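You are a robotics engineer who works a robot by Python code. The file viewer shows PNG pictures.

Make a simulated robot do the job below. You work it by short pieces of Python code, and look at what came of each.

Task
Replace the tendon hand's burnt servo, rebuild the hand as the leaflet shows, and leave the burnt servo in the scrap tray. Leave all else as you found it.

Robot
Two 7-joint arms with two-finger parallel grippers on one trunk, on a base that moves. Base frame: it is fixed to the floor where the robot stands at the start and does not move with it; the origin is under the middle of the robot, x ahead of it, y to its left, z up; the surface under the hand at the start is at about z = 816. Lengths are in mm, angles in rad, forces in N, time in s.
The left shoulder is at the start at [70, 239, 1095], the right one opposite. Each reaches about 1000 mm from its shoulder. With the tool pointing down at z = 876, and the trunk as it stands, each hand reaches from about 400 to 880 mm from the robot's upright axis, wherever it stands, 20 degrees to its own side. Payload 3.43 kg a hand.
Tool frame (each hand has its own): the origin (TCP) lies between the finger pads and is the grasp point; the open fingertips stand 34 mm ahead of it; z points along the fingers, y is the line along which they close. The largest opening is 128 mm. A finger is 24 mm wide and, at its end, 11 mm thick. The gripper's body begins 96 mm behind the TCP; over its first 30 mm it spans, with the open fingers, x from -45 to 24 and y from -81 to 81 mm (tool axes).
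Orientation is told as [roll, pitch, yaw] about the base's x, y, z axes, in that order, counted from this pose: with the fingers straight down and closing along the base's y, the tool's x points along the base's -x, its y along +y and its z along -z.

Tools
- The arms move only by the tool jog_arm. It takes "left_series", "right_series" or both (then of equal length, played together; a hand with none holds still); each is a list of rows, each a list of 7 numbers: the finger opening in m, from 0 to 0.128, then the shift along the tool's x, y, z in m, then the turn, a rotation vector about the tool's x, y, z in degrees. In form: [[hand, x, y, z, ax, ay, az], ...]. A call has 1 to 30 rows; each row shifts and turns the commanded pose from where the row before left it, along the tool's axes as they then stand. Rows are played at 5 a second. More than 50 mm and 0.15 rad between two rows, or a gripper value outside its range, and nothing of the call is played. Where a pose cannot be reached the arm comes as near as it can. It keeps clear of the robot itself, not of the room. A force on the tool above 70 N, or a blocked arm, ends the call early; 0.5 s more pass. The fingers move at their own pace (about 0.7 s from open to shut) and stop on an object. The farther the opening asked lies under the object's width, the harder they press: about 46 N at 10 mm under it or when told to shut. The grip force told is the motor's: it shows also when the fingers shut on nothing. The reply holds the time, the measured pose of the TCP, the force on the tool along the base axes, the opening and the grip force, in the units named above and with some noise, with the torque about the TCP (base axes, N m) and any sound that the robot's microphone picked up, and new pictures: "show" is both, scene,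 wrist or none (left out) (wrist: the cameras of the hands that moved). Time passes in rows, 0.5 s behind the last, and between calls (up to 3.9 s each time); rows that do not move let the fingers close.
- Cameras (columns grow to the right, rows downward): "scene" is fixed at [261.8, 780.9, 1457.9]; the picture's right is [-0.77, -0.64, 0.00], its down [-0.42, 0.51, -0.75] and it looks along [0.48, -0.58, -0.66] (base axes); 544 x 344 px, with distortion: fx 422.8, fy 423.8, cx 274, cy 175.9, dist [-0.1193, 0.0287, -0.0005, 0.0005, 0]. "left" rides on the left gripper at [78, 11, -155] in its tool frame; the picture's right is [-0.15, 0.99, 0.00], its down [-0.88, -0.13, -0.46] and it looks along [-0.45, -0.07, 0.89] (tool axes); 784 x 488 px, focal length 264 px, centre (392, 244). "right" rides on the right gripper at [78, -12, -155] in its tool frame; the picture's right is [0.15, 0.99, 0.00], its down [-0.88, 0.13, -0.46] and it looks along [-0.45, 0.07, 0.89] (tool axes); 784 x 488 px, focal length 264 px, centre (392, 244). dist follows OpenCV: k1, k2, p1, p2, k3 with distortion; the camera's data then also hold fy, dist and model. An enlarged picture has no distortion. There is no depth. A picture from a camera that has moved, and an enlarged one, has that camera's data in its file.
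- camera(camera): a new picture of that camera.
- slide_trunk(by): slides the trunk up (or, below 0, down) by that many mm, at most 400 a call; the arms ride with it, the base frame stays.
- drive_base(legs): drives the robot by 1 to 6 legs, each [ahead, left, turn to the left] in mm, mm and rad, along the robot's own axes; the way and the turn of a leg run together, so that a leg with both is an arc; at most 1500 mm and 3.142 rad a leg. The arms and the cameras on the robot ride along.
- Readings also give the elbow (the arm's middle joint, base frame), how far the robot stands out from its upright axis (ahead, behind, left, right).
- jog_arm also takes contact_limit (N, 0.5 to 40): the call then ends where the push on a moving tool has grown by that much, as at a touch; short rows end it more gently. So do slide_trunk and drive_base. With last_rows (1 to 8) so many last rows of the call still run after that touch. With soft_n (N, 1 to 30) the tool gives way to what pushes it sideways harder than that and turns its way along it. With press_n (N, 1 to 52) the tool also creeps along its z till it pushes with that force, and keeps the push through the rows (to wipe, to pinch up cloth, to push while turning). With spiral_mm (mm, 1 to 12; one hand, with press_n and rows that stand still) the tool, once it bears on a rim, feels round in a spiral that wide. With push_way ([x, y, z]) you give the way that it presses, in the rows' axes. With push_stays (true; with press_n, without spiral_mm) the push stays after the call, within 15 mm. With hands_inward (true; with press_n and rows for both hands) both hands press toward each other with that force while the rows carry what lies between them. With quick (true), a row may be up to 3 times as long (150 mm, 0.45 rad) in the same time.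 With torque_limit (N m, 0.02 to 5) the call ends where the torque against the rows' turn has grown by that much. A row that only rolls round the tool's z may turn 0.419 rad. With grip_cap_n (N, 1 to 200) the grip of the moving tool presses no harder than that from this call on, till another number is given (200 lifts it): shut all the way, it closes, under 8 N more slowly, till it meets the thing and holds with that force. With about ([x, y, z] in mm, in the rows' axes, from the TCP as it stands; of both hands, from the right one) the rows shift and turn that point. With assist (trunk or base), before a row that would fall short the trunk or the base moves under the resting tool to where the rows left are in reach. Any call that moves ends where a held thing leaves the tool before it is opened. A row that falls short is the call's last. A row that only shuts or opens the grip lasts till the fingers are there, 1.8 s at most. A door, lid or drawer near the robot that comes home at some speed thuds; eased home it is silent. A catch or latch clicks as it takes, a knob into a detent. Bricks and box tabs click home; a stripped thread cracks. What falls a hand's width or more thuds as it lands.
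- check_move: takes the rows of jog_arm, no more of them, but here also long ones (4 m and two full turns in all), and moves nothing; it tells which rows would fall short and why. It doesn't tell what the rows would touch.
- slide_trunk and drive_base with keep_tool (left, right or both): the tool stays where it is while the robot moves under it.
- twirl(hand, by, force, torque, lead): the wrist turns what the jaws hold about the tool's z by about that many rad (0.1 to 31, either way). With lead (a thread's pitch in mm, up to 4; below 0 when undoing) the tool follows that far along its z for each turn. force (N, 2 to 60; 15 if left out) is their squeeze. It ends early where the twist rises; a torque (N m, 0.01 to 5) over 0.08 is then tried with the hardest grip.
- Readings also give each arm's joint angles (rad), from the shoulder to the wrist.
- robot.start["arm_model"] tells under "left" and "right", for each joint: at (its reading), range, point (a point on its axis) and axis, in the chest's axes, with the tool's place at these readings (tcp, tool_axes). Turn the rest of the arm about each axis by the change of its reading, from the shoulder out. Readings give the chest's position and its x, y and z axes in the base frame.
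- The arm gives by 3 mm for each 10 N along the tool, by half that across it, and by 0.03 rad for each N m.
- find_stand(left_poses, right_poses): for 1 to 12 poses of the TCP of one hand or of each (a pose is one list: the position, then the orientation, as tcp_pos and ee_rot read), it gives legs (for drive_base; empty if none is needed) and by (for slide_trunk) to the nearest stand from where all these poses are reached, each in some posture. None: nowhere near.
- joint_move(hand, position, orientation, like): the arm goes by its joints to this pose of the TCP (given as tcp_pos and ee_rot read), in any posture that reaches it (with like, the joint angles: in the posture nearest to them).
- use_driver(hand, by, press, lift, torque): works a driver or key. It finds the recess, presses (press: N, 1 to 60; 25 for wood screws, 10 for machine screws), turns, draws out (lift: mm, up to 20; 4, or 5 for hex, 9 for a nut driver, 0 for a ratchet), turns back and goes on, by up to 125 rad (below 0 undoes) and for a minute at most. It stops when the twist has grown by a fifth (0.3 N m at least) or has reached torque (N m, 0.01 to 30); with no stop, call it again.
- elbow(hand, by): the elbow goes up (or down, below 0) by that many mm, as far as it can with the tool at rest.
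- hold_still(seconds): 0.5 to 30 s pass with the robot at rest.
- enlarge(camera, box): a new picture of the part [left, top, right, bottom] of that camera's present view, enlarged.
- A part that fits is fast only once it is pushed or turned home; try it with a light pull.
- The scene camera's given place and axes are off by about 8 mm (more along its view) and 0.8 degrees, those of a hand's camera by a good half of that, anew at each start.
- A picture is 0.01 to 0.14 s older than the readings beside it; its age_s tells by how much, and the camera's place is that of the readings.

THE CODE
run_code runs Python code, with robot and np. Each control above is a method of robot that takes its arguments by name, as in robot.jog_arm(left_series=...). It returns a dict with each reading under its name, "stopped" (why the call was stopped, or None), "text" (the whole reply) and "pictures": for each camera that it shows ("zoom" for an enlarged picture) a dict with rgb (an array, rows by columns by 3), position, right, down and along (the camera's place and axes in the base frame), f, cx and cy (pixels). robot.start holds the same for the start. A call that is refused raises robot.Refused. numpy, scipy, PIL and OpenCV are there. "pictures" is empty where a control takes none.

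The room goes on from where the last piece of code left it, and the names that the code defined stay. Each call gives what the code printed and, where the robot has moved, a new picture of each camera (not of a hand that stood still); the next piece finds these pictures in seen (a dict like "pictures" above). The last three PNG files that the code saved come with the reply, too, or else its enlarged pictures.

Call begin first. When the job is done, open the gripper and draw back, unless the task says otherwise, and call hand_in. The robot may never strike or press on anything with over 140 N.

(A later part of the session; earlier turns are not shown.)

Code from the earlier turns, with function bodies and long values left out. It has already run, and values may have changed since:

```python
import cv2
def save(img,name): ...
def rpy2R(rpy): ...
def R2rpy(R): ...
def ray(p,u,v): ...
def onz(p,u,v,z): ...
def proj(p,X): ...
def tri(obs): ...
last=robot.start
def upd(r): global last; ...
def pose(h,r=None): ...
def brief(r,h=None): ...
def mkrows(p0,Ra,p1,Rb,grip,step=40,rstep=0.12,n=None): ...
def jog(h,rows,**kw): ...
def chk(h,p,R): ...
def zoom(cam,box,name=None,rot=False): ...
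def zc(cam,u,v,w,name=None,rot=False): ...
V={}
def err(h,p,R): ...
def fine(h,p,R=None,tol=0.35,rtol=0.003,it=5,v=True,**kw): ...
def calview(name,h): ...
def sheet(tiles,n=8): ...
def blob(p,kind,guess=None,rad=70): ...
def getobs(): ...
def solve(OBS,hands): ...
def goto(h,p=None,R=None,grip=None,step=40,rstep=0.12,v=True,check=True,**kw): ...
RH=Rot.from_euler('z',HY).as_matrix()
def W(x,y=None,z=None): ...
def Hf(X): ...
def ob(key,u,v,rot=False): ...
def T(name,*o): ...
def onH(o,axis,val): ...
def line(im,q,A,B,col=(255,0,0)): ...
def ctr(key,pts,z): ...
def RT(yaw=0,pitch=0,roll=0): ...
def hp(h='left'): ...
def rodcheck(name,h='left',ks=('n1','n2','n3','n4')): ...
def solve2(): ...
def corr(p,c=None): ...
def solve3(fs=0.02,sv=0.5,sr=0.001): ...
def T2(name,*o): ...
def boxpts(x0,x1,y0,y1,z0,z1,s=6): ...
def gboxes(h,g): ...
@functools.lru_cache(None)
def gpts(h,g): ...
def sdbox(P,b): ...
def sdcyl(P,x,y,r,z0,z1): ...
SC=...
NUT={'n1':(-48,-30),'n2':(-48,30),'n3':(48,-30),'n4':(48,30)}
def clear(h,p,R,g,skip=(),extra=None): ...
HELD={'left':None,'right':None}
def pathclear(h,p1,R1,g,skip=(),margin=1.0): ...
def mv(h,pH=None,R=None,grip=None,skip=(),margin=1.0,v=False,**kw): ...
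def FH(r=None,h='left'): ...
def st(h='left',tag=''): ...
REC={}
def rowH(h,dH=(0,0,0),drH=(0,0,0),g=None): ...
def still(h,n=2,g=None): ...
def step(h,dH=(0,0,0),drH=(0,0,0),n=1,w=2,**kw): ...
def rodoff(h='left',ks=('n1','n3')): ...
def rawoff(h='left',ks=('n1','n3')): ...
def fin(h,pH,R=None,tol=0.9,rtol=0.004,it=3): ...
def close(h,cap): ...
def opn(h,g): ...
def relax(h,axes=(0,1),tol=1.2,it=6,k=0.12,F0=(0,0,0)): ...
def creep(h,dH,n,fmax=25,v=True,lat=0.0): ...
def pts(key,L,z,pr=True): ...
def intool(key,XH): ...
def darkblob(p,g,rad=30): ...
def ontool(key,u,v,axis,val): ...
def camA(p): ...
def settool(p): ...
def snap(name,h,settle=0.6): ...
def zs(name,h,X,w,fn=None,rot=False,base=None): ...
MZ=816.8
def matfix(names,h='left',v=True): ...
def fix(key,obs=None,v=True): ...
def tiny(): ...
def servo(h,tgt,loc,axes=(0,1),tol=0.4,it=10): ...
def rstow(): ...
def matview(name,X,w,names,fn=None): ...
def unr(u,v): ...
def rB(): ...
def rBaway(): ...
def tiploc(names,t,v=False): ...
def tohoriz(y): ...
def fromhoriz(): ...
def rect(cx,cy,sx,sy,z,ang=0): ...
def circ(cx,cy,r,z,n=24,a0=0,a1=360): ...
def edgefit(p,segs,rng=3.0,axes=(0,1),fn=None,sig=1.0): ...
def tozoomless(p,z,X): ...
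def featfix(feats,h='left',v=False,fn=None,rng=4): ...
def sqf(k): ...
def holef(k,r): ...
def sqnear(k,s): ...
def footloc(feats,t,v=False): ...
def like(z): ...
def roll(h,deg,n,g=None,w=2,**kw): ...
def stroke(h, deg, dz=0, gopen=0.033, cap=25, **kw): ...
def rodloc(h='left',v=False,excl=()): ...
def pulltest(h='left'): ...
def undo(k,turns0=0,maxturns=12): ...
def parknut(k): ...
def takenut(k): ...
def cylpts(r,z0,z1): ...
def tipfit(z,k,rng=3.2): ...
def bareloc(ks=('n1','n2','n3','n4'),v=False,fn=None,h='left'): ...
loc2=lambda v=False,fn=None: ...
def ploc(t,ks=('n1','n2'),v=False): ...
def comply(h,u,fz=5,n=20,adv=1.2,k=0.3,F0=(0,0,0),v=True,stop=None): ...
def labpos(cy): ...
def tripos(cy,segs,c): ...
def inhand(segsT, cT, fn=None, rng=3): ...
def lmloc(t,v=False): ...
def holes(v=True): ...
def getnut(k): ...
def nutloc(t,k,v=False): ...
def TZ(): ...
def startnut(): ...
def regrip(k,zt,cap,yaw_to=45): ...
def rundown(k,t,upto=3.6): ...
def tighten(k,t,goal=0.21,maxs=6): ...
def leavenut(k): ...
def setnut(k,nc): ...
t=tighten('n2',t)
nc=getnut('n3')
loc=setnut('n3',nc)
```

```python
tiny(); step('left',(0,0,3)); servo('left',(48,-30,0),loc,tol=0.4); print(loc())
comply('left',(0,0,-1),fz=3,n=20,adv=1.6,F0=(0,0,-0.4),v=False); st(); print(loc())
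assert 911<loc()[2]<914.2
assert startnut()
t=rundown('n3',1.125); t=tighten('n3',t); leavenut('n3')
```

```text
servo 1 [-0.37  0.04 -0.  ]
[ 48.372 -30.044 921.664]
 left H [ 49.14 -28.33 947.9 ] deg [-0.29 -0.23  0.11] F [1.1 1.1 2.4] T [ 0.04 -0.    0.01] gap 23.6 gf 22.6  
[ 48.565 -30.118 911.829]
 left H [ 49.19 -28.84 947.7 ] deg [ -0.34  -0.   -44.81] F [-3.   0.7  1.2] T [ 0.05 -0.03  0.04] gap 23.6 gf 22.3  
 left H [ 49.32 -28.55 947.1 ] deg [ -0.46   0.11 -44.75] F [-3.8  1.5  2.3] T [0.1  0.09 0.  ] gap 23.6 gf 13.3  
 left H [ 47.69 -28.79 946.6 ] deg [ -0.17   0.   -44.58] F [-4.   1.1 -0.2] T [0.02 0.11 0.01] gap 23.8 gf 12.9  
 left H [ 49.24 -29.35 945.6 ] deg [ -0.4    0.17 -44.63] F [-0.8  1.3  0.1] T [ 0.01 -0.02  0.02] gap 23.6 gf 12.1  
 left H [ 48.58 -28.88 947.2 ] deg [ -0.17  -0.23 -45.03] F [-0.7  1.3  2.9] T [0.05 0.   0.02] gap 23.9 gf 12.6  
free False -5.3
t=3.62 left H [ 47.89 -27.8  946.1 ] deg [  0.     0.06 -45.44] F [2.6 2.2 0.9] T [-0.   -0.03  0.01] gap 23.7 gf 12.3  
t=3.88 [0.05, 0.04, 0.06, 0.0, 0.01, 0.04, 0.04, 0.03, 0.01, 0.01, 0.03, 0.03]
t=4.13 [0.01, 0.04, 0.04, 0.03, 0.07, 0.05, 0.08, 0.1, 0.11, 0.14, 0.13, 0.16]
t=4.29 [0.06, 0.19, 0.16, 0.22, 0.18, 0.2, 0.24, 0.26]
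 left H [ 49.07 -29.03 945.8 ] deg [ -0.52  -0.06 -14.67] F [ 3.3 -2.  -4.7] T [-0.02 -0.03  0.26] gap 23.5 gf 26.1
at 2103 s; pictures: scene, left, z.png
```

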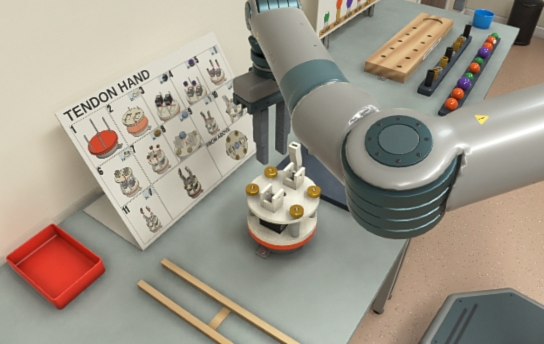

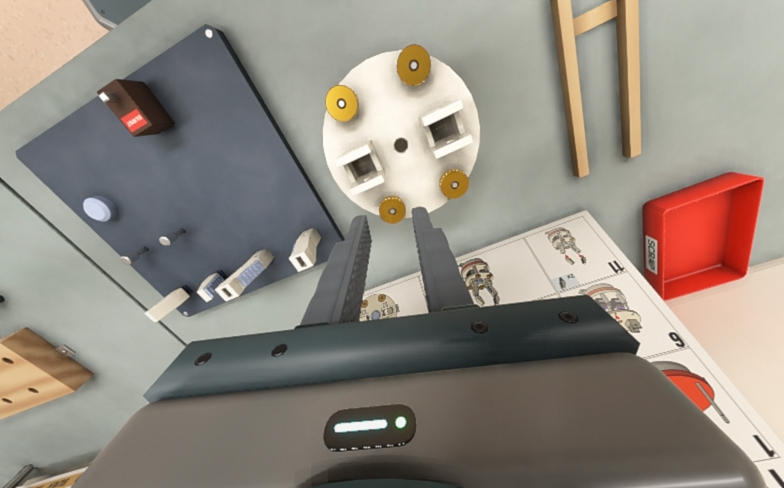

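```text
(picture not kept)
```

```python
for k in ('n4','n2','n1'):
    x,y=NUT[k]; mv('left',(x,y,992),RT(15),grip=0.034); fin('left',(x,y,978),RT(15)); servo('left',(x,y,0),rodloc,tol=0.8)
    step('left',(0,0,-29),n=2,contact_limit=3); servo('left',(x,y,946),rodloc,axes=(0,1,2),tol=0.8,it=5)
    close('left',30); log=[]
    for i in range(3):
        roll('left',-5,1,w=1); log.append(TZ())
        if log[-1]>0.22: break
    print(k,log,[l for l in last['text'].split('\n') if 'heard' in l]); leavenut(k)
mv('left',(-48,0,1030),RT(0)); rB()
zs('nutE','right',W(-48,-30,915),131)
def crop(key,X,w=330,h=150):
    z=V[key]; u,v=proj(corr(z),W(X)); return cv2.resize(cv2.getRectSubPix(z['rgb'],(w,h),(float(u),float(v)))[::-1,::-1].copy(),None,fx=2.3,fy=2.3,interpolation=cv2.INTER_CUBIC)
save(np.vstack([crop('nut0',(-25,-30,915)),crop('nutE',(-25,-30,915))]),'a.png')
```

```text
servo 2 [-0.65  0.39 -0.  ]
servo 2 [-0.02  0.41  0.09]
n4 [0.06, 0.02, 0.13] []
servo 4 [ 0.68  0.19 -0.  ]
servo 3 [-0.12  0.06 -0.59]
n2 [0.29] []
servo 0 [-0.38  0.3  -0.  ]
servo 1 [ 0.67 -0.02 -0.38]
n1 [0.07, 0.23] []
at 2153 s; pictures: scene, right, left, a.png
```

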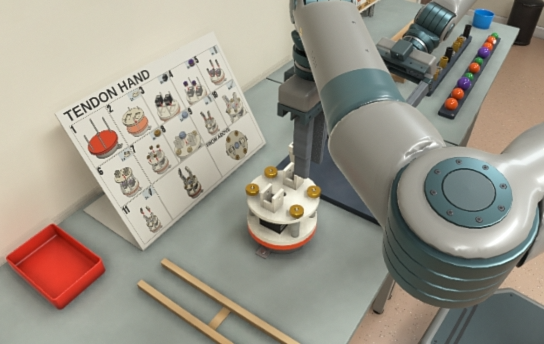

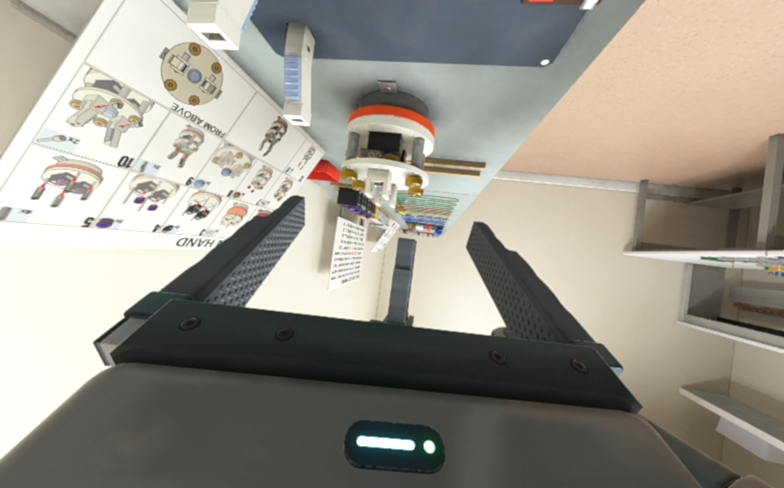

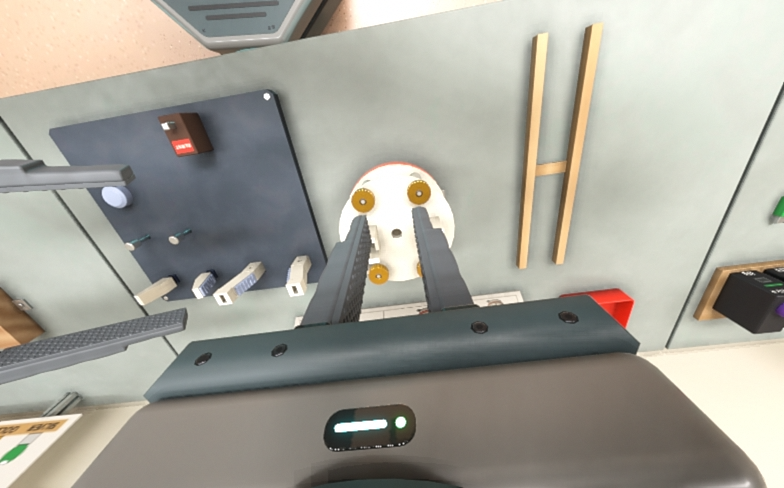

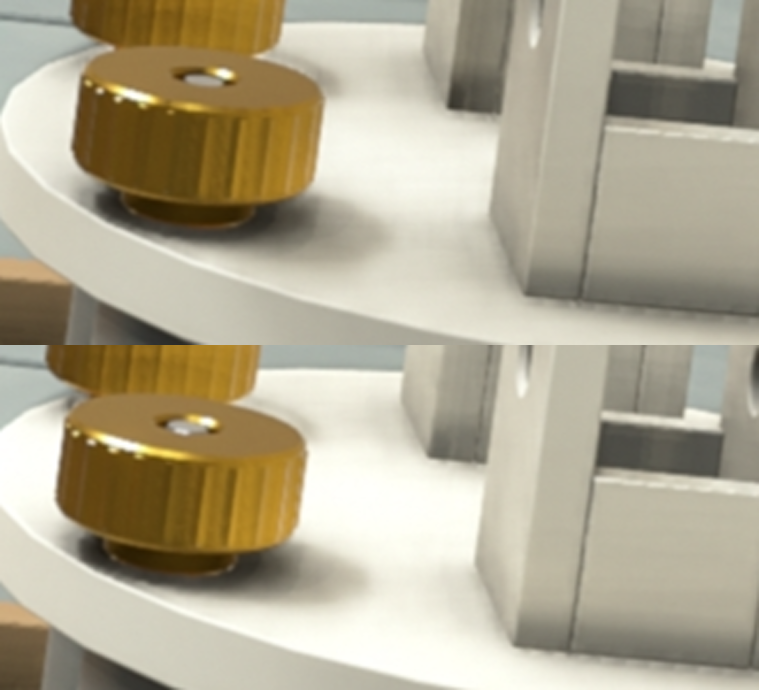

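```python
tiny(); k='n4'; x,y=NUT[k]; mv('left',(x,y,992),RT(35),grip=0.034); fin('left',(x,y,978),RT(35)); servo('left',(x,y,0),rodloc,tol=0.8)
step('left',(0,0,-29),n=2,contact_limit=3); servo('left',(x,y,946),rodloc,axes=(0,1,2),tol=0.8,it=5)
close('left',30); log=[]
for i in range(9):
    roll('left',-7.5,1,w=1); log.append(TZ())
    if len(log)>1 and np.mean(log[-2:])>0.225: break
print(k,log,[l for l in last['text'].split('\n') if 'heard' in l]); leavenut(k)
rBaway()
```

```text
servo 2 [ 0.34  0.09 -0.  ]
servo 2 [ 0.29  0.4  -0.38]
n4 [0.12, 0.15, 0.2, 0.18, 0.16, 0.18, 0.23, 0.19, 0.2] []
at 2178 s; pictures: scene, right, left, z.png
```

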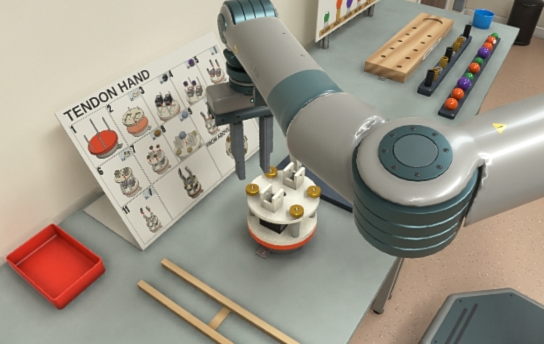

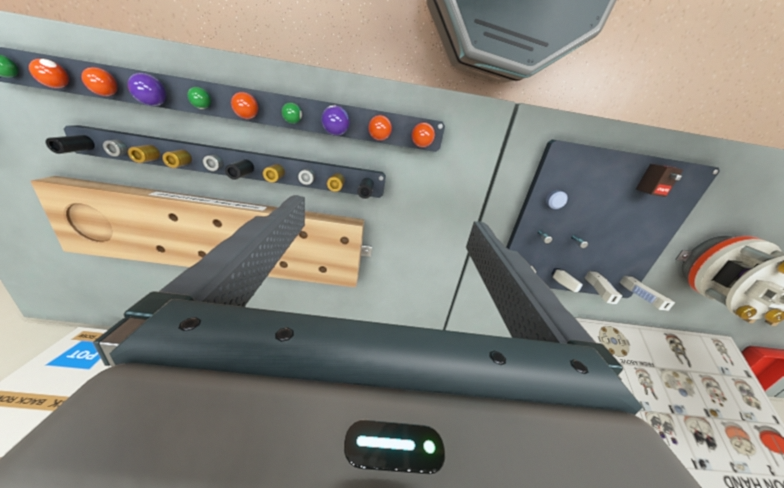

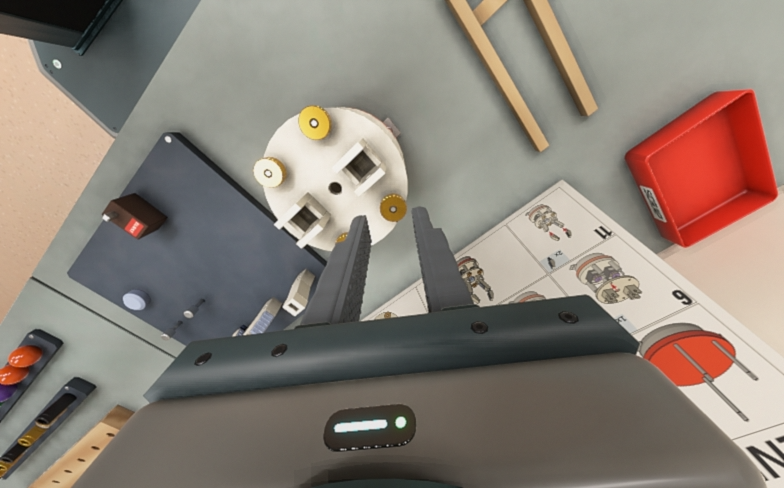

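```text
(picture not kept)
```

```python
def gripnut(k,yaw,cap):
    x,y=NUT[k]; mv('left',(x,y,992),RT(yaw),grip=0.034); fin('left',(x,y,978),RT(yaw)); servo('left',(x,y,0),rodloc,tol=0.8)
    step('left',(0,0,-29),n=2,contact_limit=3); servo('left',(x,y,946),rodloc,axes=(0,1,2),tol=0.8,it=5); close('left',cap)
def knurl():
    z=zc('left',391,222,131); return cv2.resize(z['rgb'][160:260,290:490],None,fx=1.3,fy=1.3)
gripnut('n4',40,55); log=[]; tiles=[knurl()]
for i in range(11):
    roll('left',-4,1,w=0); log.append(TZ()); tiles.append(knurl())
    if log[-1]>0.33: break
print(log,[l for l in last['text'].split('\n') if 'heard' in l]); st(); save(sheet(tiles,3),'a.png')
```

```text
servo 2 [-0.14 -0.3  -0.  ]
servo 4 [-0.24  1.24 -0.46]
[0.11, 0.19, 0.38] []
 left H [ 47.63  28.21 946.  ] deg [ 0.06  0.23 28.93] F [ 2.3 -1.   0.5] T [-0.03 -0.08  0.38] gap 23.3 gf 45.6
at 2196 s; pictures: scene, left, a.png
```

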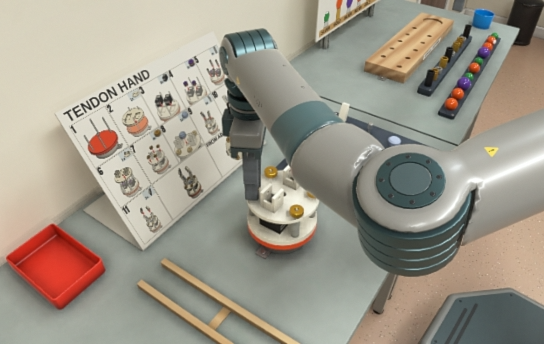

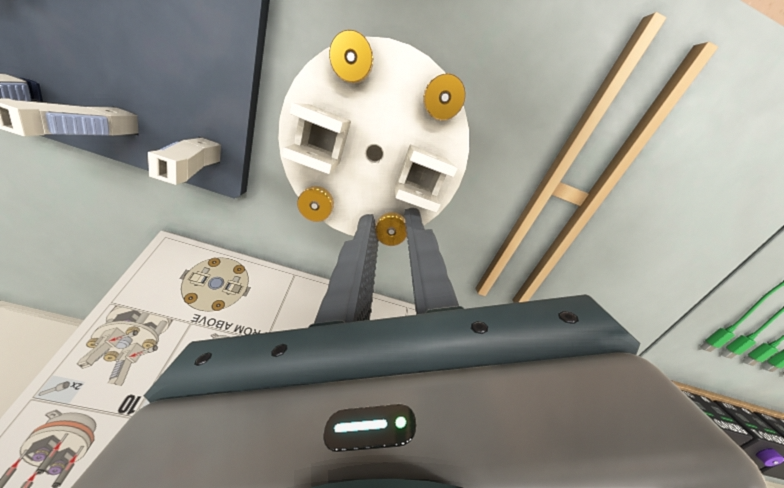

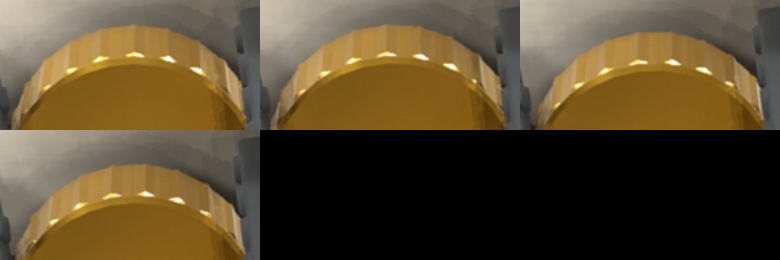

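```python
leavenut('n4'); tiles=[]
for k in ('n3','n1','n2'):
    gripnut(k,40,55); log=[]; tl=[knurl()]
    for i in range(16):
        roll('left',-4,1,w=0); log.append(TZ()); tl.append(knurl())
        if log[-1]>0.32: break
    print(k,log,[l for l in last['text'].split('\n') if 'heard' in l]); leavenut(k); tiles+=([tl[0]]*3+tl)[-3:]
save(sheet(tiles,3),'a.png')
```

```text
servo 3 [-0.25 -0.48 -0.  ]
servo 1 [-0.23 -0.03  0.48]
n3 [0.24, 0.2, 0.24, 0.23, 0.22, 0.26, 0.27, 0.25, 0.29, 0.28, 0.3, 0.29, 0.28, 0.29, 0.33] []
servo 1 [ 0.69  0.39 -0.  ]
servo 4 [-0.08  0.1   0.34]
n1 [0.21, 0.27, 0.28, 0.29, 0.29, 0.49] []
servo 1 [ 0.14  0.57 -0.  ]
servo 4 [ 0.45 -0.41 -0.36]
n2 [0.24, 0.22, 0.29, 0.32, 0.28, 0.31, 0.18, 0.33] []
at 2263 s; pictures: scene, left, a.png
```

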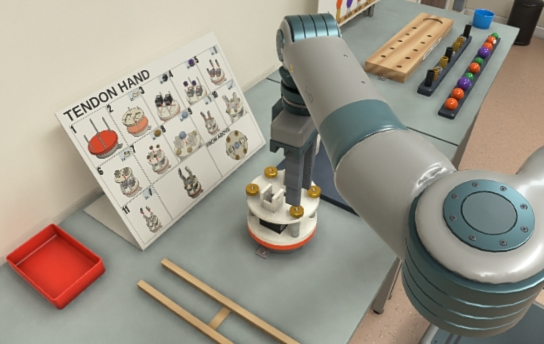

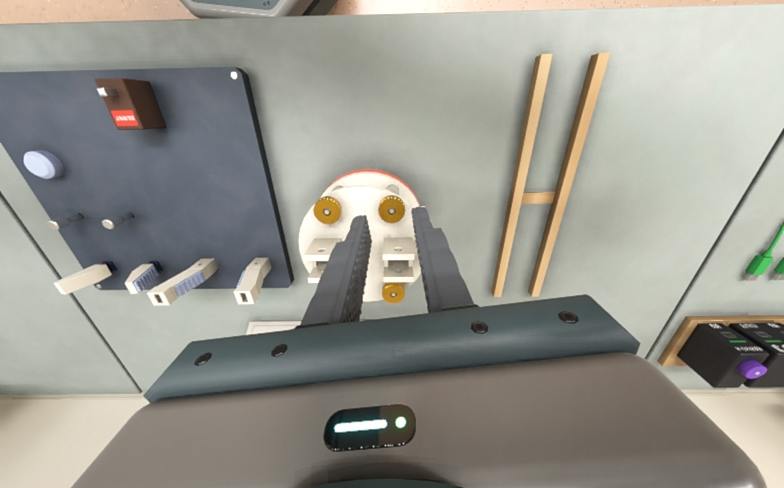

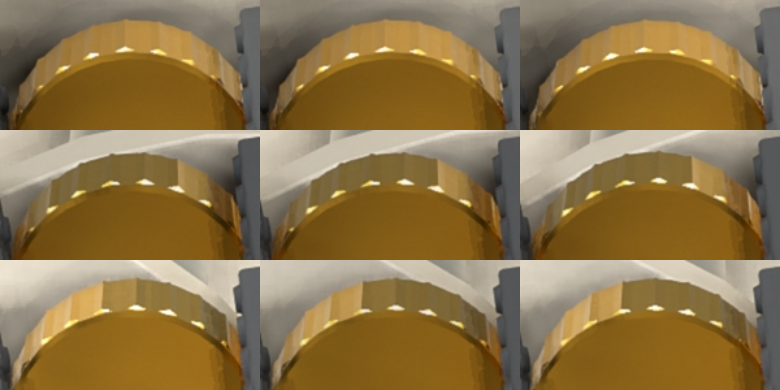

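```python
tiles=[]
for k in ('n2','n4','n3'):
    gripnut(k,40,55); relax('left',(0,1),tol=2,k=0.25,it=3); log=[]; tl=[knurl()]
    for i in range(16):
        roll('left',-3,1,w=0); log.append(TZ()); tl.append(knurl())
        if log[-1]>0.39: break
    print(k,log,[l for l in last['text'].split('\n') if 'heard' in l]); leavenut(k); tiles+=([tl[0]]*3+tl)[-3:]
save(sheet(tiles,3),'a.png')
```

```text
servo 3 [-0.33  0.45 -0.  ]
servo 3 [ 0.58  0.26 -0.27]
relaxed 0 left H [-48.27  30.09 944.5 ] deg [-0.11  0.23 40.11] F [-0.9  0.3  0.2] T [ 0.05 -0.01  0.04] gap 23.2 gf 46.0  
n2 [0.3, 0.39, 0.39, 0.33, 0.36, 0.34, 0.36, 0.43] []
servo 1 [ 0.52 -0.33 -0.  ]
servo 1 [-0.   -0.25  0.24]
relaxed 0 left H [ 48.78  31.61 943.5 ] deg [ 0.06  0.   40.22] F [-1.1  0.8  0.2] T [ 0.    0.01 -0.03] gap 23.6 gf 46.4  
n4 [0.13, 0.1, 0.24, 0.42] []
servo 0 [ 0.29  0.26 -0.  ]
servo 2 [ 0.56  0.48 -0.25]
relaxed 2 left H [ 48.24 -29.24 945.2 ] deg [-0.17 -0.11 40.05] F [0.1 0.5 0.4] T [ 0.01 -0.01  0.03] gap 23.5 gf 46.0  
n3 [0.35, 0.27, 0.22, 0.2, 0.18, 0.08, 0.16, 0.25, 0.35, 0.37, 0.35, 0.39, 0.37, 0.41] []
at 2319 s; pictures: scene, left, a.png
```

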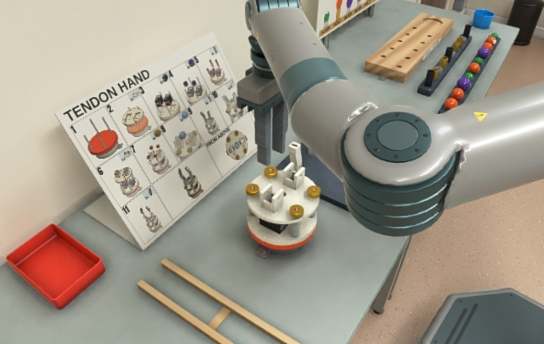

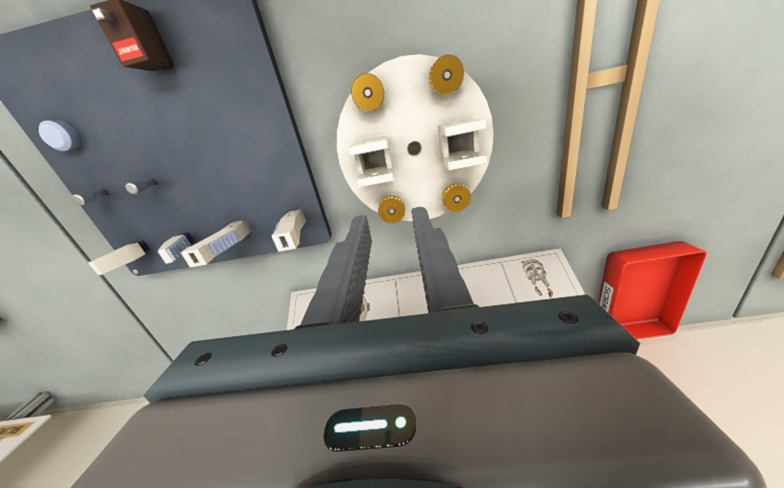

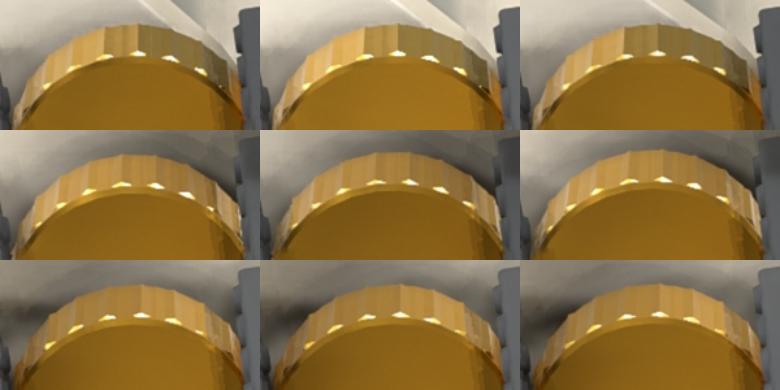

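```python
mv('left',(72,-10,1000),RT(0),grip=0.10); step('left'); rodloc(v=True); V['mf']=V['rl']
z=like(zs('o1','left',W(0,0,908),131)); PO=edgefit(z,circ(0,0,6.3,907.8))[0]; print('centre hole',PO)
for s in (1,-1):
    z=like(zs('o1','left',W(0,36*s,943),131)); print(s,edgefit(z,rect(-12.4,36.2*s,5.8,29,943.8)+rect(12.4,36.2*s,5.8,29,943.8),2,fn='b.png'))
mv('left',(-40,-200,1000),RT(0),grip=0.044); x,y=-80,-394
mv('left',(x,y,900),RT(0)); fin('left',(x,y,885),RT(0))
PT=MZ+16; f=((x,y,PT),circ(x,y,11.2,PT)); loc=lambda v=False,fn=None: featfix([f],v=v,fn=fn)
loc(True,'a.png');
```

```text
fix rl 4 rms 0.01 true tcp [  69.18  -10.65 1001.84] deg [-0.09 -0.31 -0.18]
centre hole [ 0.45 -0.42  0.  ]
1 (array([ 0.58, -0.74,  0.  ]), 4.192804829325971)
-1 (array([ 0.31, -0.23,  0.  ]), 4.090638178946776)
  feat (-80, -394, 832.8) [ 3.53 -1.72  0.  ] q 1.99
fix mf 1 rms 0.02 true tcp [ -85.13 -392.87  885.76] deg [-0.03  0.12  0.37]
at 2328 s; pictures: scene, left, b.png, a.png
```

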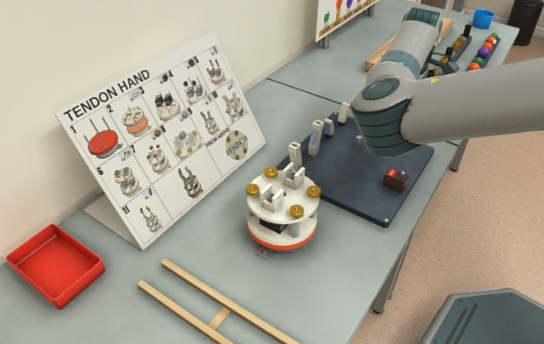

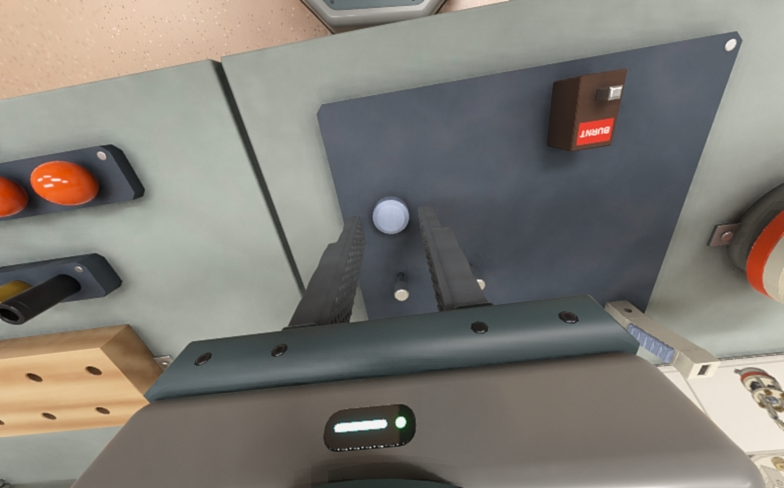

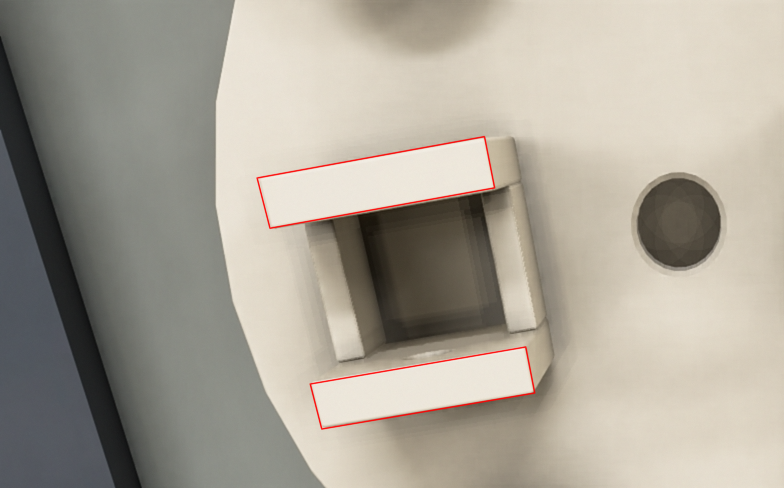

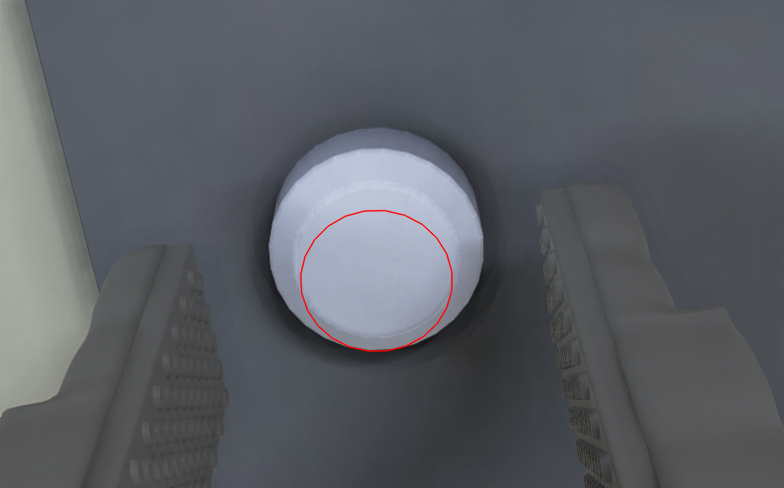

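```python
PT=MZ+11; f=((x,y,PT),circ(x,y,15.6,PT)); loc=lambda v=False,fn=None: featfix([f],v=v,fn=fn)
loc(True,'a.png'); servo('left',(x,y,0),loc,tol=0.8); step('left',(0,0,-28),contact_limit=3); st()
servo('left',(x,y,853.6),loc,axes=(0,1,2),tol=0.8,it=5); zt=loc()[2]-PT
close('left',35); relax('left',(0,1,2),tol=1.5,k=0.25); creep('left',(0,0,3),4,fmax=8,v=False); step('left',(0,0,25),w=3); st(); del SC['padp']
HELD['left']=np.vstack([boxpts(-15,15,-15,15,22,37),boxpts(-6,6,-6,6,37,45)])
pc,q=inhand(circ(0,0,15.6,zt),(0,0,zt),fn='b.png'); print(pc,q)
z=V['pad_g']; f_=lambda X: Hf(z['tcp']+z['R']@X); d,q=edgefit(z,[(f_(a),f_(b)) for a,b in circ(0,0,15.6,26.0)],3); print('at first grip',z['R'].T@RH@d)
mv('left',(-60,-200,1000),RT(30)); mv('left',(0,0,998),RT(90),v=True); fin('left',(0,0,985),RT(90))
def rloc(t,v=False):
    rodloc(v=v); p=V['rl']; return Hf(p['tcp']+p['R']@np.array(t,float))
peg=pc+[0,0,18]; loc=lambda v=False: rloc(peg,v)
servo('left',PO,loc,tol=0.8); step('left',(0,0,912-loc()[2]),n=2,contact_limit=2); servo('left',PO,loc,tol=0.4); print(loc(True))
```

```text
feat (-80, -394, 827.8) [ 1.31 -1.51  0.  ] q 2.25
fix mf 1 rms 0.01 true tcp [ -83.26 -393.03  886.55] deg [-0.03  0.11  0.37]
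servo 1 [ 0.5   0.62 -0.  ]
 left H [ -78.29 -395.05  856.6 ] deg [0.11 0.17 0.46] F [ 0.2  0.1 -0.1] T [-0.01 -0.03  0.  ] gap 44.3 gf 0.0  
servo 2 [-0.26 -0.26  0.51]
relaxed 1 left H [ -78.49 -394.13  853.7 ] deg [0.23 0.17 0.4 ] F [ 0.1 -0.7  0.1] T [-0.01 -0.02  0.01] gap 30.5 gf 31.7  
 left H [ -79.61 -394.21  891.4 ] deg [0.23 0.29 0.4 ] F [-0.6  0.   0.2] T [ 0.01 -0.02  0.02] gap 30.5 gf 31.5  
[ 0.3   0.06 25.3 ] 2.36
at first grip [-0.3  0.   0. ]
 left H [ -0.95   1.07 996.3 ] deg [-0.57  0.   89.95] F [-1.   0.  -0.3] T [ 0.    0.   -0.01] gap 30.5 gf 31.6  
   clearance (9.8, 'clevR')
servo 0 [ 0.35  0.31 -0.  ]
servo 3 [ 0.08  0.09 -0.  ]
fix rl 3 rms 0.02 true tcp [  0.39  -0.09 955.  ] deg [-0.05  0.17 90.06]
[  0.367  -0.516 911.702]
at 2352 s; pictures: scene, left, a.png, b.png
```

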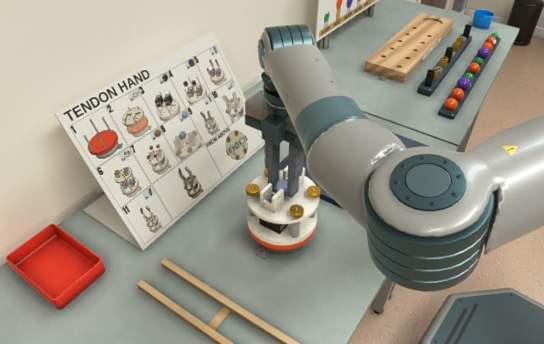

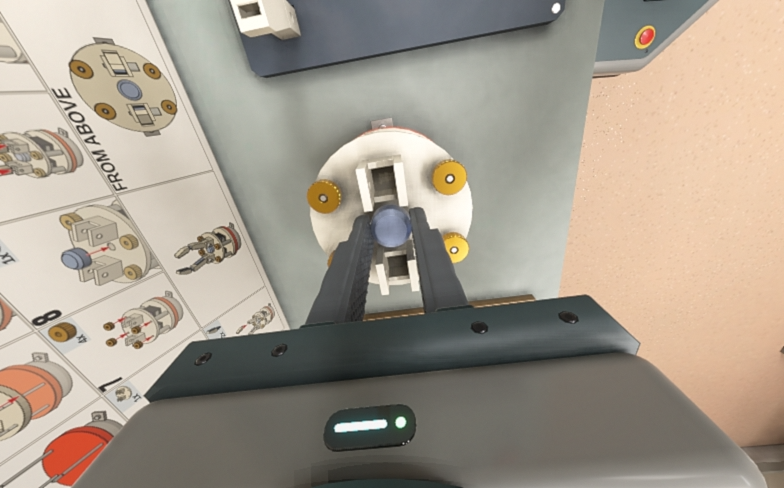

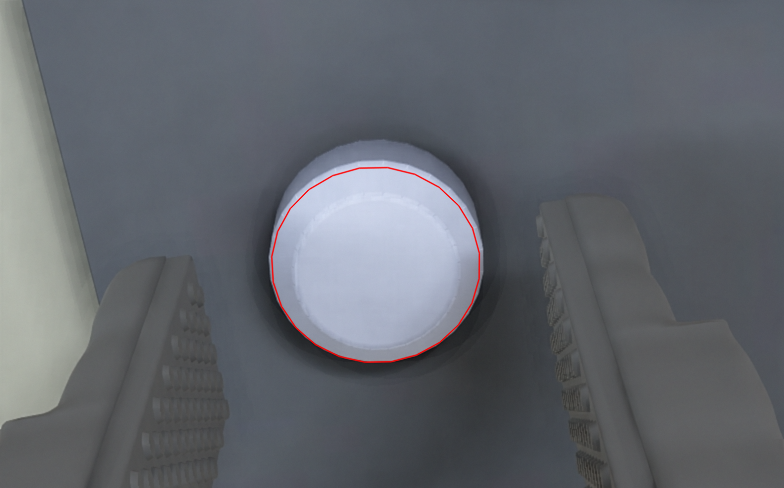

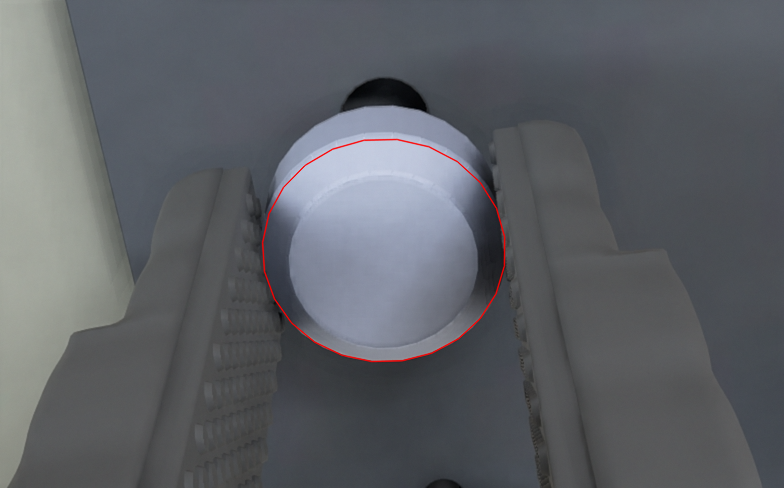

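```python
comply('left',(0,0,-1),fz=4,n=14,adv=1.3); print(loc(True))
zs('o1','scene',W(0,0,920),91,'a.png');
```

```text
[  0.72   0.7  953.3 ] [ 0.5  0.1 -0.2]  
[  1.49   1.33 952.2 ] [ 0.3  0.4 -0. ]  
[  0.88   2.29 950.8 ] [-0.5 -0.4 -0.1]  
[  0.67   2.21 950.5 ] [-0.9 -0.5  1.2]  
[  0.47   2.23 950.4 ] [ 0.4 -1.2  1.6]  
[  0.73   0.8  948.2 ] [ 0.9 -0.3  1.8]  
[  0.65   1.01 949.1 ] [ 0.9 -0.5  0.8]  
[  0.71   1.61 947.1 ] [-0.3 -0.1  0.2]  
[  2.37   1.14 946.9 ] [-0.9  0.   0. ]  
[  2.39   1.33 944.5 ] [0.2 0.8 0.9]  
[  2.42   1.63 944.2 ] [-0.7  2.1  1.7] ['heard: snap'] 
[  2.42   1.63 944.2 ] [-0.8  1.6  4.8]  
[  2.42   1.63 944.2 ] [-1.2  1.6  5. ]  
[  2.33   1.74 944.2 ] [-0.4  0.5  4.8]  
fix rl 3 rms 0.02 true tcp [  0.41  -0.04 945.36] deg [-0.14  0.26 90.03]
[  0.451  -0.534 902.062]
at 2362 s; pictures: scene, left, a.png
```

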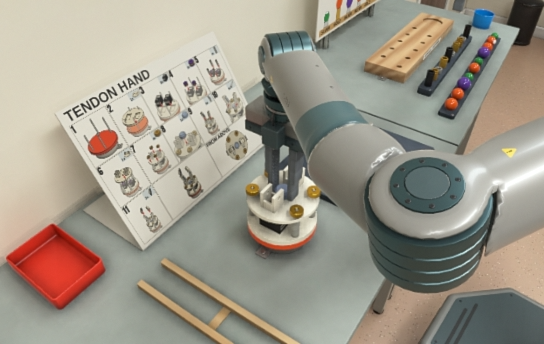

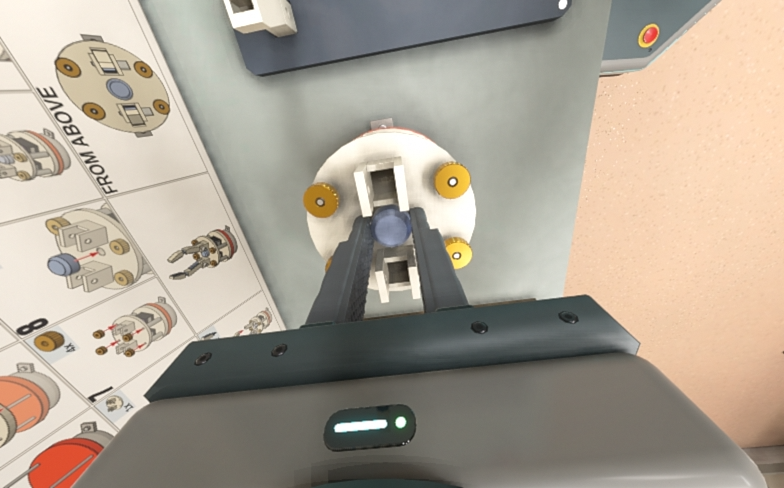

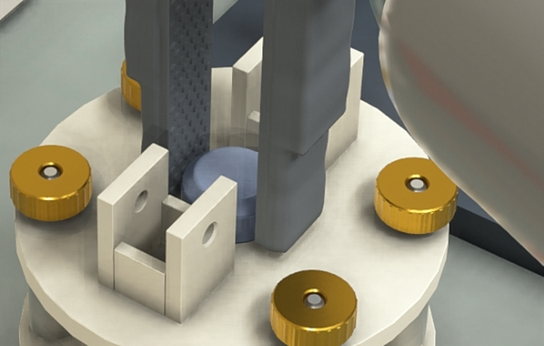

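```python
comply('left',(0,0,-1),fz=12,n=5,v=False); st()
relax('left',(0,1,2),tol=1.5,k=0.2,F0=(0,0,2)); opn('left',0.044); HELD['left']=None; step('left',(0,0,50),n=2); SC['pad']=('c',(0,0,16,907,925))
def fitT(z,segsT,rng=2.5,fn=None):
    f=lambda X: Hf(z['tcp']+z['R']@np.array(X,float)); Rz=z['R'].T@RH; ax=tuple(sorted(np.argsort(np.abs(Rz[2]))[:2]))
    d,q=edgefit(z,[(f(a),f(b)) for a,b in segsT],rng,axes=ax,fn=fn); return (Rz@d).round(2),round(q,1)
A_=np.array
footS=[(A_([19,-9,88]),A_([19,9,88])),(A_([19,-9.2,87]),A_([19,-9.2,70])),(A_([19,9.2,87]),A_([19,9.2,70]))]
def proxmeas(tag):
    p=snap('tmp3','left',0); z=zs(tag+'f','left',p['tcp']+p['R']@A_([10,0,45]),131,base=p); a=fitT(z,footS,fn='a.png')
    z=zs(tag+'t','left',p['tcp']+p['R']@A_([0,0,0]),131,base=p); b=fitT(z,rect(-2.9,0,6.6,14.4,-2.2),fn='b.png'); return a,b
def getprox(nm,yaw):
    (p,R)=REC[nm+'_park'][0]; x,y,z=Hf(p)
    mv('left',(x,y,1000),RT(yaw),grip=0.038); mv('left',(x,y,945),RT(yaw)); fin('left',(x,y,940),RT(yaw),rtol=0.003)
    mv('left',(x,y,z+3),RT(yaw),contact_limit=3); fin('left',(x,y,z),RT(yaw),rtol=0.003); st(); print('open',proxmeas('o'))
    close('left',35); relax('left',(0,1,2),tol=1.2,k=0.25); creep('left',(0,0,3),6,fmax=8,lat=0.2,v=False); step('left',(0,0,25),w=3); st(); del SC[nm+'p']
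    HELD['left']=boxpts(-14,20,-9.5,9.5,-4,89); m=proxmeas(nm+'2'); print('held',m); return m
print('first grip L',fitT(V['proxL_in'],footS),'R',fitT(V['proxR_in'],footS))
mv('left',(40,-90,1010),RT(90)); m=getprox('proxL',90)
```

```text
left H [  2.33   1.74 944.2 ] deg [-0.11  0.29 90.07] F [ 0.5 -0.5 11.1] T [ 0.04  0.15 -0.01] gap 30.5 gf 31.8  
relaxed 5 left H [  2.33   1.74 944.2 ] deg [-0.11  0.29 90.07] F [-0.6 -1.1  2.7] T [-0.   -0.03  0.01] gap 30.5 gf 31.7  
first grip L (array([0.64, 0.01, 0.  ]), 4.2) R (array([-0.1 ,  0.62,  0.  ]), 3.7)
 left H [  70.94 -153.37  892.5 ] deg [ 0.06 -0.17 90.3 ] F [-0.2  0.6 -0.4] T [-0.01  0.02  0.01] gap 37.6 gf 0.0  
open ((array([-1.43,  0.84,  0.  ]), 3.0), (array([-0.14,  0.73,  0.  ]), 3.3))
relaxed 0 left H [  70.75 -153.25  892.5 ] deg [ 0.06 -0.17 90.3 ] F [ 0.2 -0.1  0.4] T [-0.03  0.01  0.01] gap 18.6 gf 33.5  
 left H [  70.99 -153.87  938.5 ] deg [ 0.17  0.   90.3 ] F [-0.4  0.2  0.2] T [-0.02  0.01  0.01] gap 18.6 gf 32.9  
held ((array([0.58, 0.73, 0.  ]), 4.9), (array([-0.26,  0.28,  0.  ]), 2.9))
at 2392 s; pictures: scene, left, a.png, b.png
```

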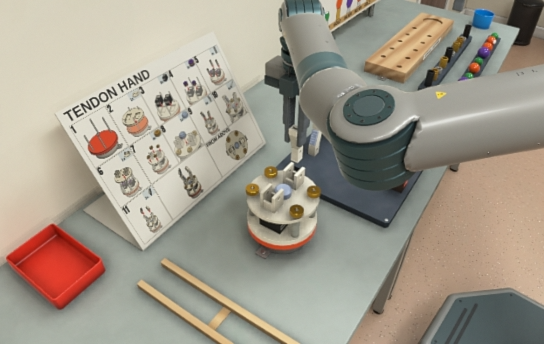

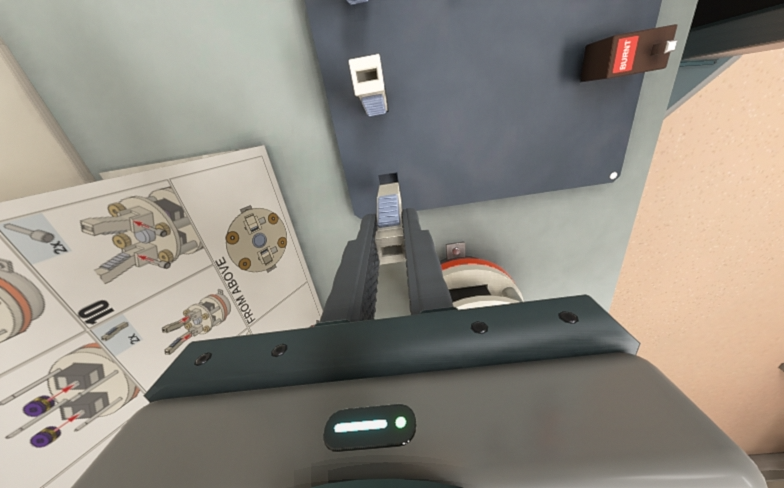

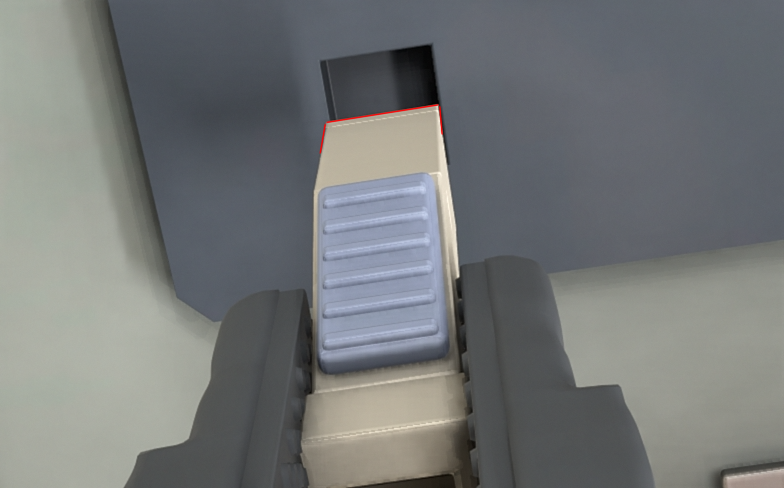

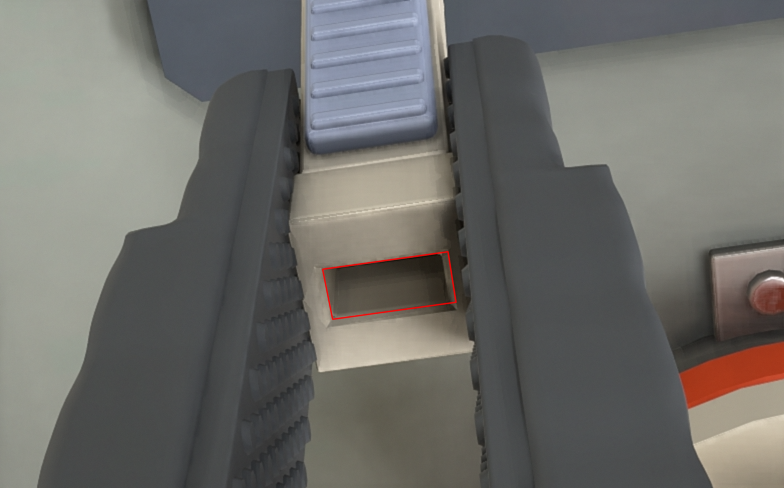

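```python
def putprox(foot,yaw,tgt):
    a=hp()[0]; mv('left',(a[0],a[1],1060)); s=np.sign(tgt[1])
    mv('left',(0,45*s,1058),RT(yaw),v=True); fin('left',(0,45*s,1045),RT(yaw),rtol=0.003)
    loc=lambda v=False: rloc(foot,v)
    servo('left',tgt,loc,tol=0.8); step('left',(0,0,946.5-loc()[2]),contact_limit=2); servo('left',tgt,loc,tol=0.35); print(loc(True))
    comply('left',(0,0,-1),fz=3,n=8,adv=1.5,F0=(0,0,-0.4)); print(loc())
    return loc
loc=putprox(A_([9.4,0,88.5]),90,(0.55,35.4,0))
zs('o1','scene',W(0,36,945),91,'a.png');
```

```text
left H [   4.23   46.28 1056.9 ] deg [ 0.29  0.34 89.73] F [-0.   0.6 -0.7] T [-0.01  0.    0.02] gap 18.6 gf 32.6  
   clearance (25.5, 'clevL')
servo 1 [ 0.38  0.67 -0.  ]
servo 9 [-0.58  0.06 -0.  ]
fix rl 4 rms 0.01 true tcp [   0.06   44.84 1035.59] deg [-0.05  0.   89.74]
[  0.097  35.437 947.095]
[   0.93   45.41 1034.2 ] [-0.3 -0.1 -0.1]  
[   1.46   45.65 1031.2 ] [ 0.1  0.1 -0.3]  
[   1.16   45.69 1031.8 ] [ 1.  -0.6  0.3]  
[   1.92   45.31 1030.6 ] [0.8 0.3 0.9]  
[   1.14   45.49 1030.6 ] [ 0.8 -0.2  0.5]  
[   1.15   45.59 1030.6 ] [-0.2  0.1 -0.2]  
[   1.39   45.96 1028.6 ] [-0.1  0.2  0.1]  
[   1.84   45.51 1027.6 ] [ 0.5 -0.1  0.2]  
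[  0.802  35.38  940.48 ]
at 2413 s; pictures: scene, left, a.png
```

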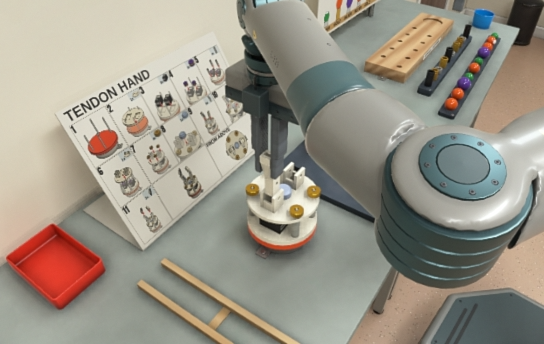

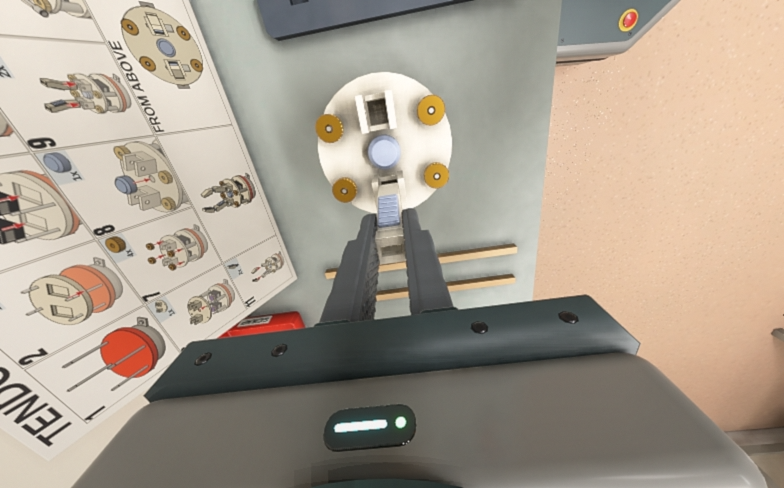

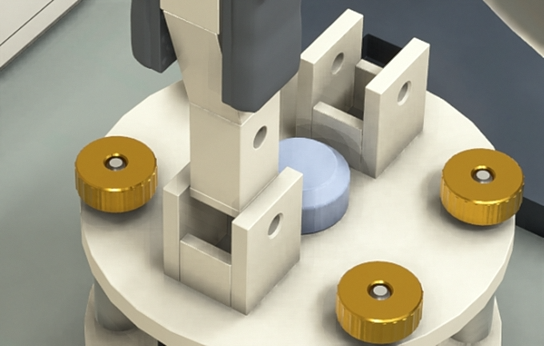

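```python
def seatprox(loc,tgt):
    comply('left',(0,0,-1),fz=7,n=12,adv=2,F0=(0,0,-0.4),v=False,stop=lambda: hp()[0][2]<1018.5); print(loc())
    servo('left',tgt,loc,axes=(1,),tol=0.4)
    comply('left',(0,0,-1),fz=6,n=26,adv=1.6,F0=(0,0,-0.4),v=False); st(); print(loc(True))
seatprox(loc,(0.55,35.4,0))
zs('o1','left',W(0,36,960),131,'b.png');
```

```text
[  1.187  35.614 927.622]
servo 0 [-0.   -0.21 -0.  ]
 left H [ -0.07  44.5  997.2 ] deg [-0.06 -0.34 89.61] F [-0.3  0.8  4.9] T [-0.03  0.01 -0.02] gap 18.6 gf 32.8  
fix rl 4 rms 0.01 true tcp [  0.45  44.22 997.36] deg [-0.16 -0.36 89.78]
[  0.656  35.385 908.801]
at 2428 s; pictures: scene, left, b.png
```

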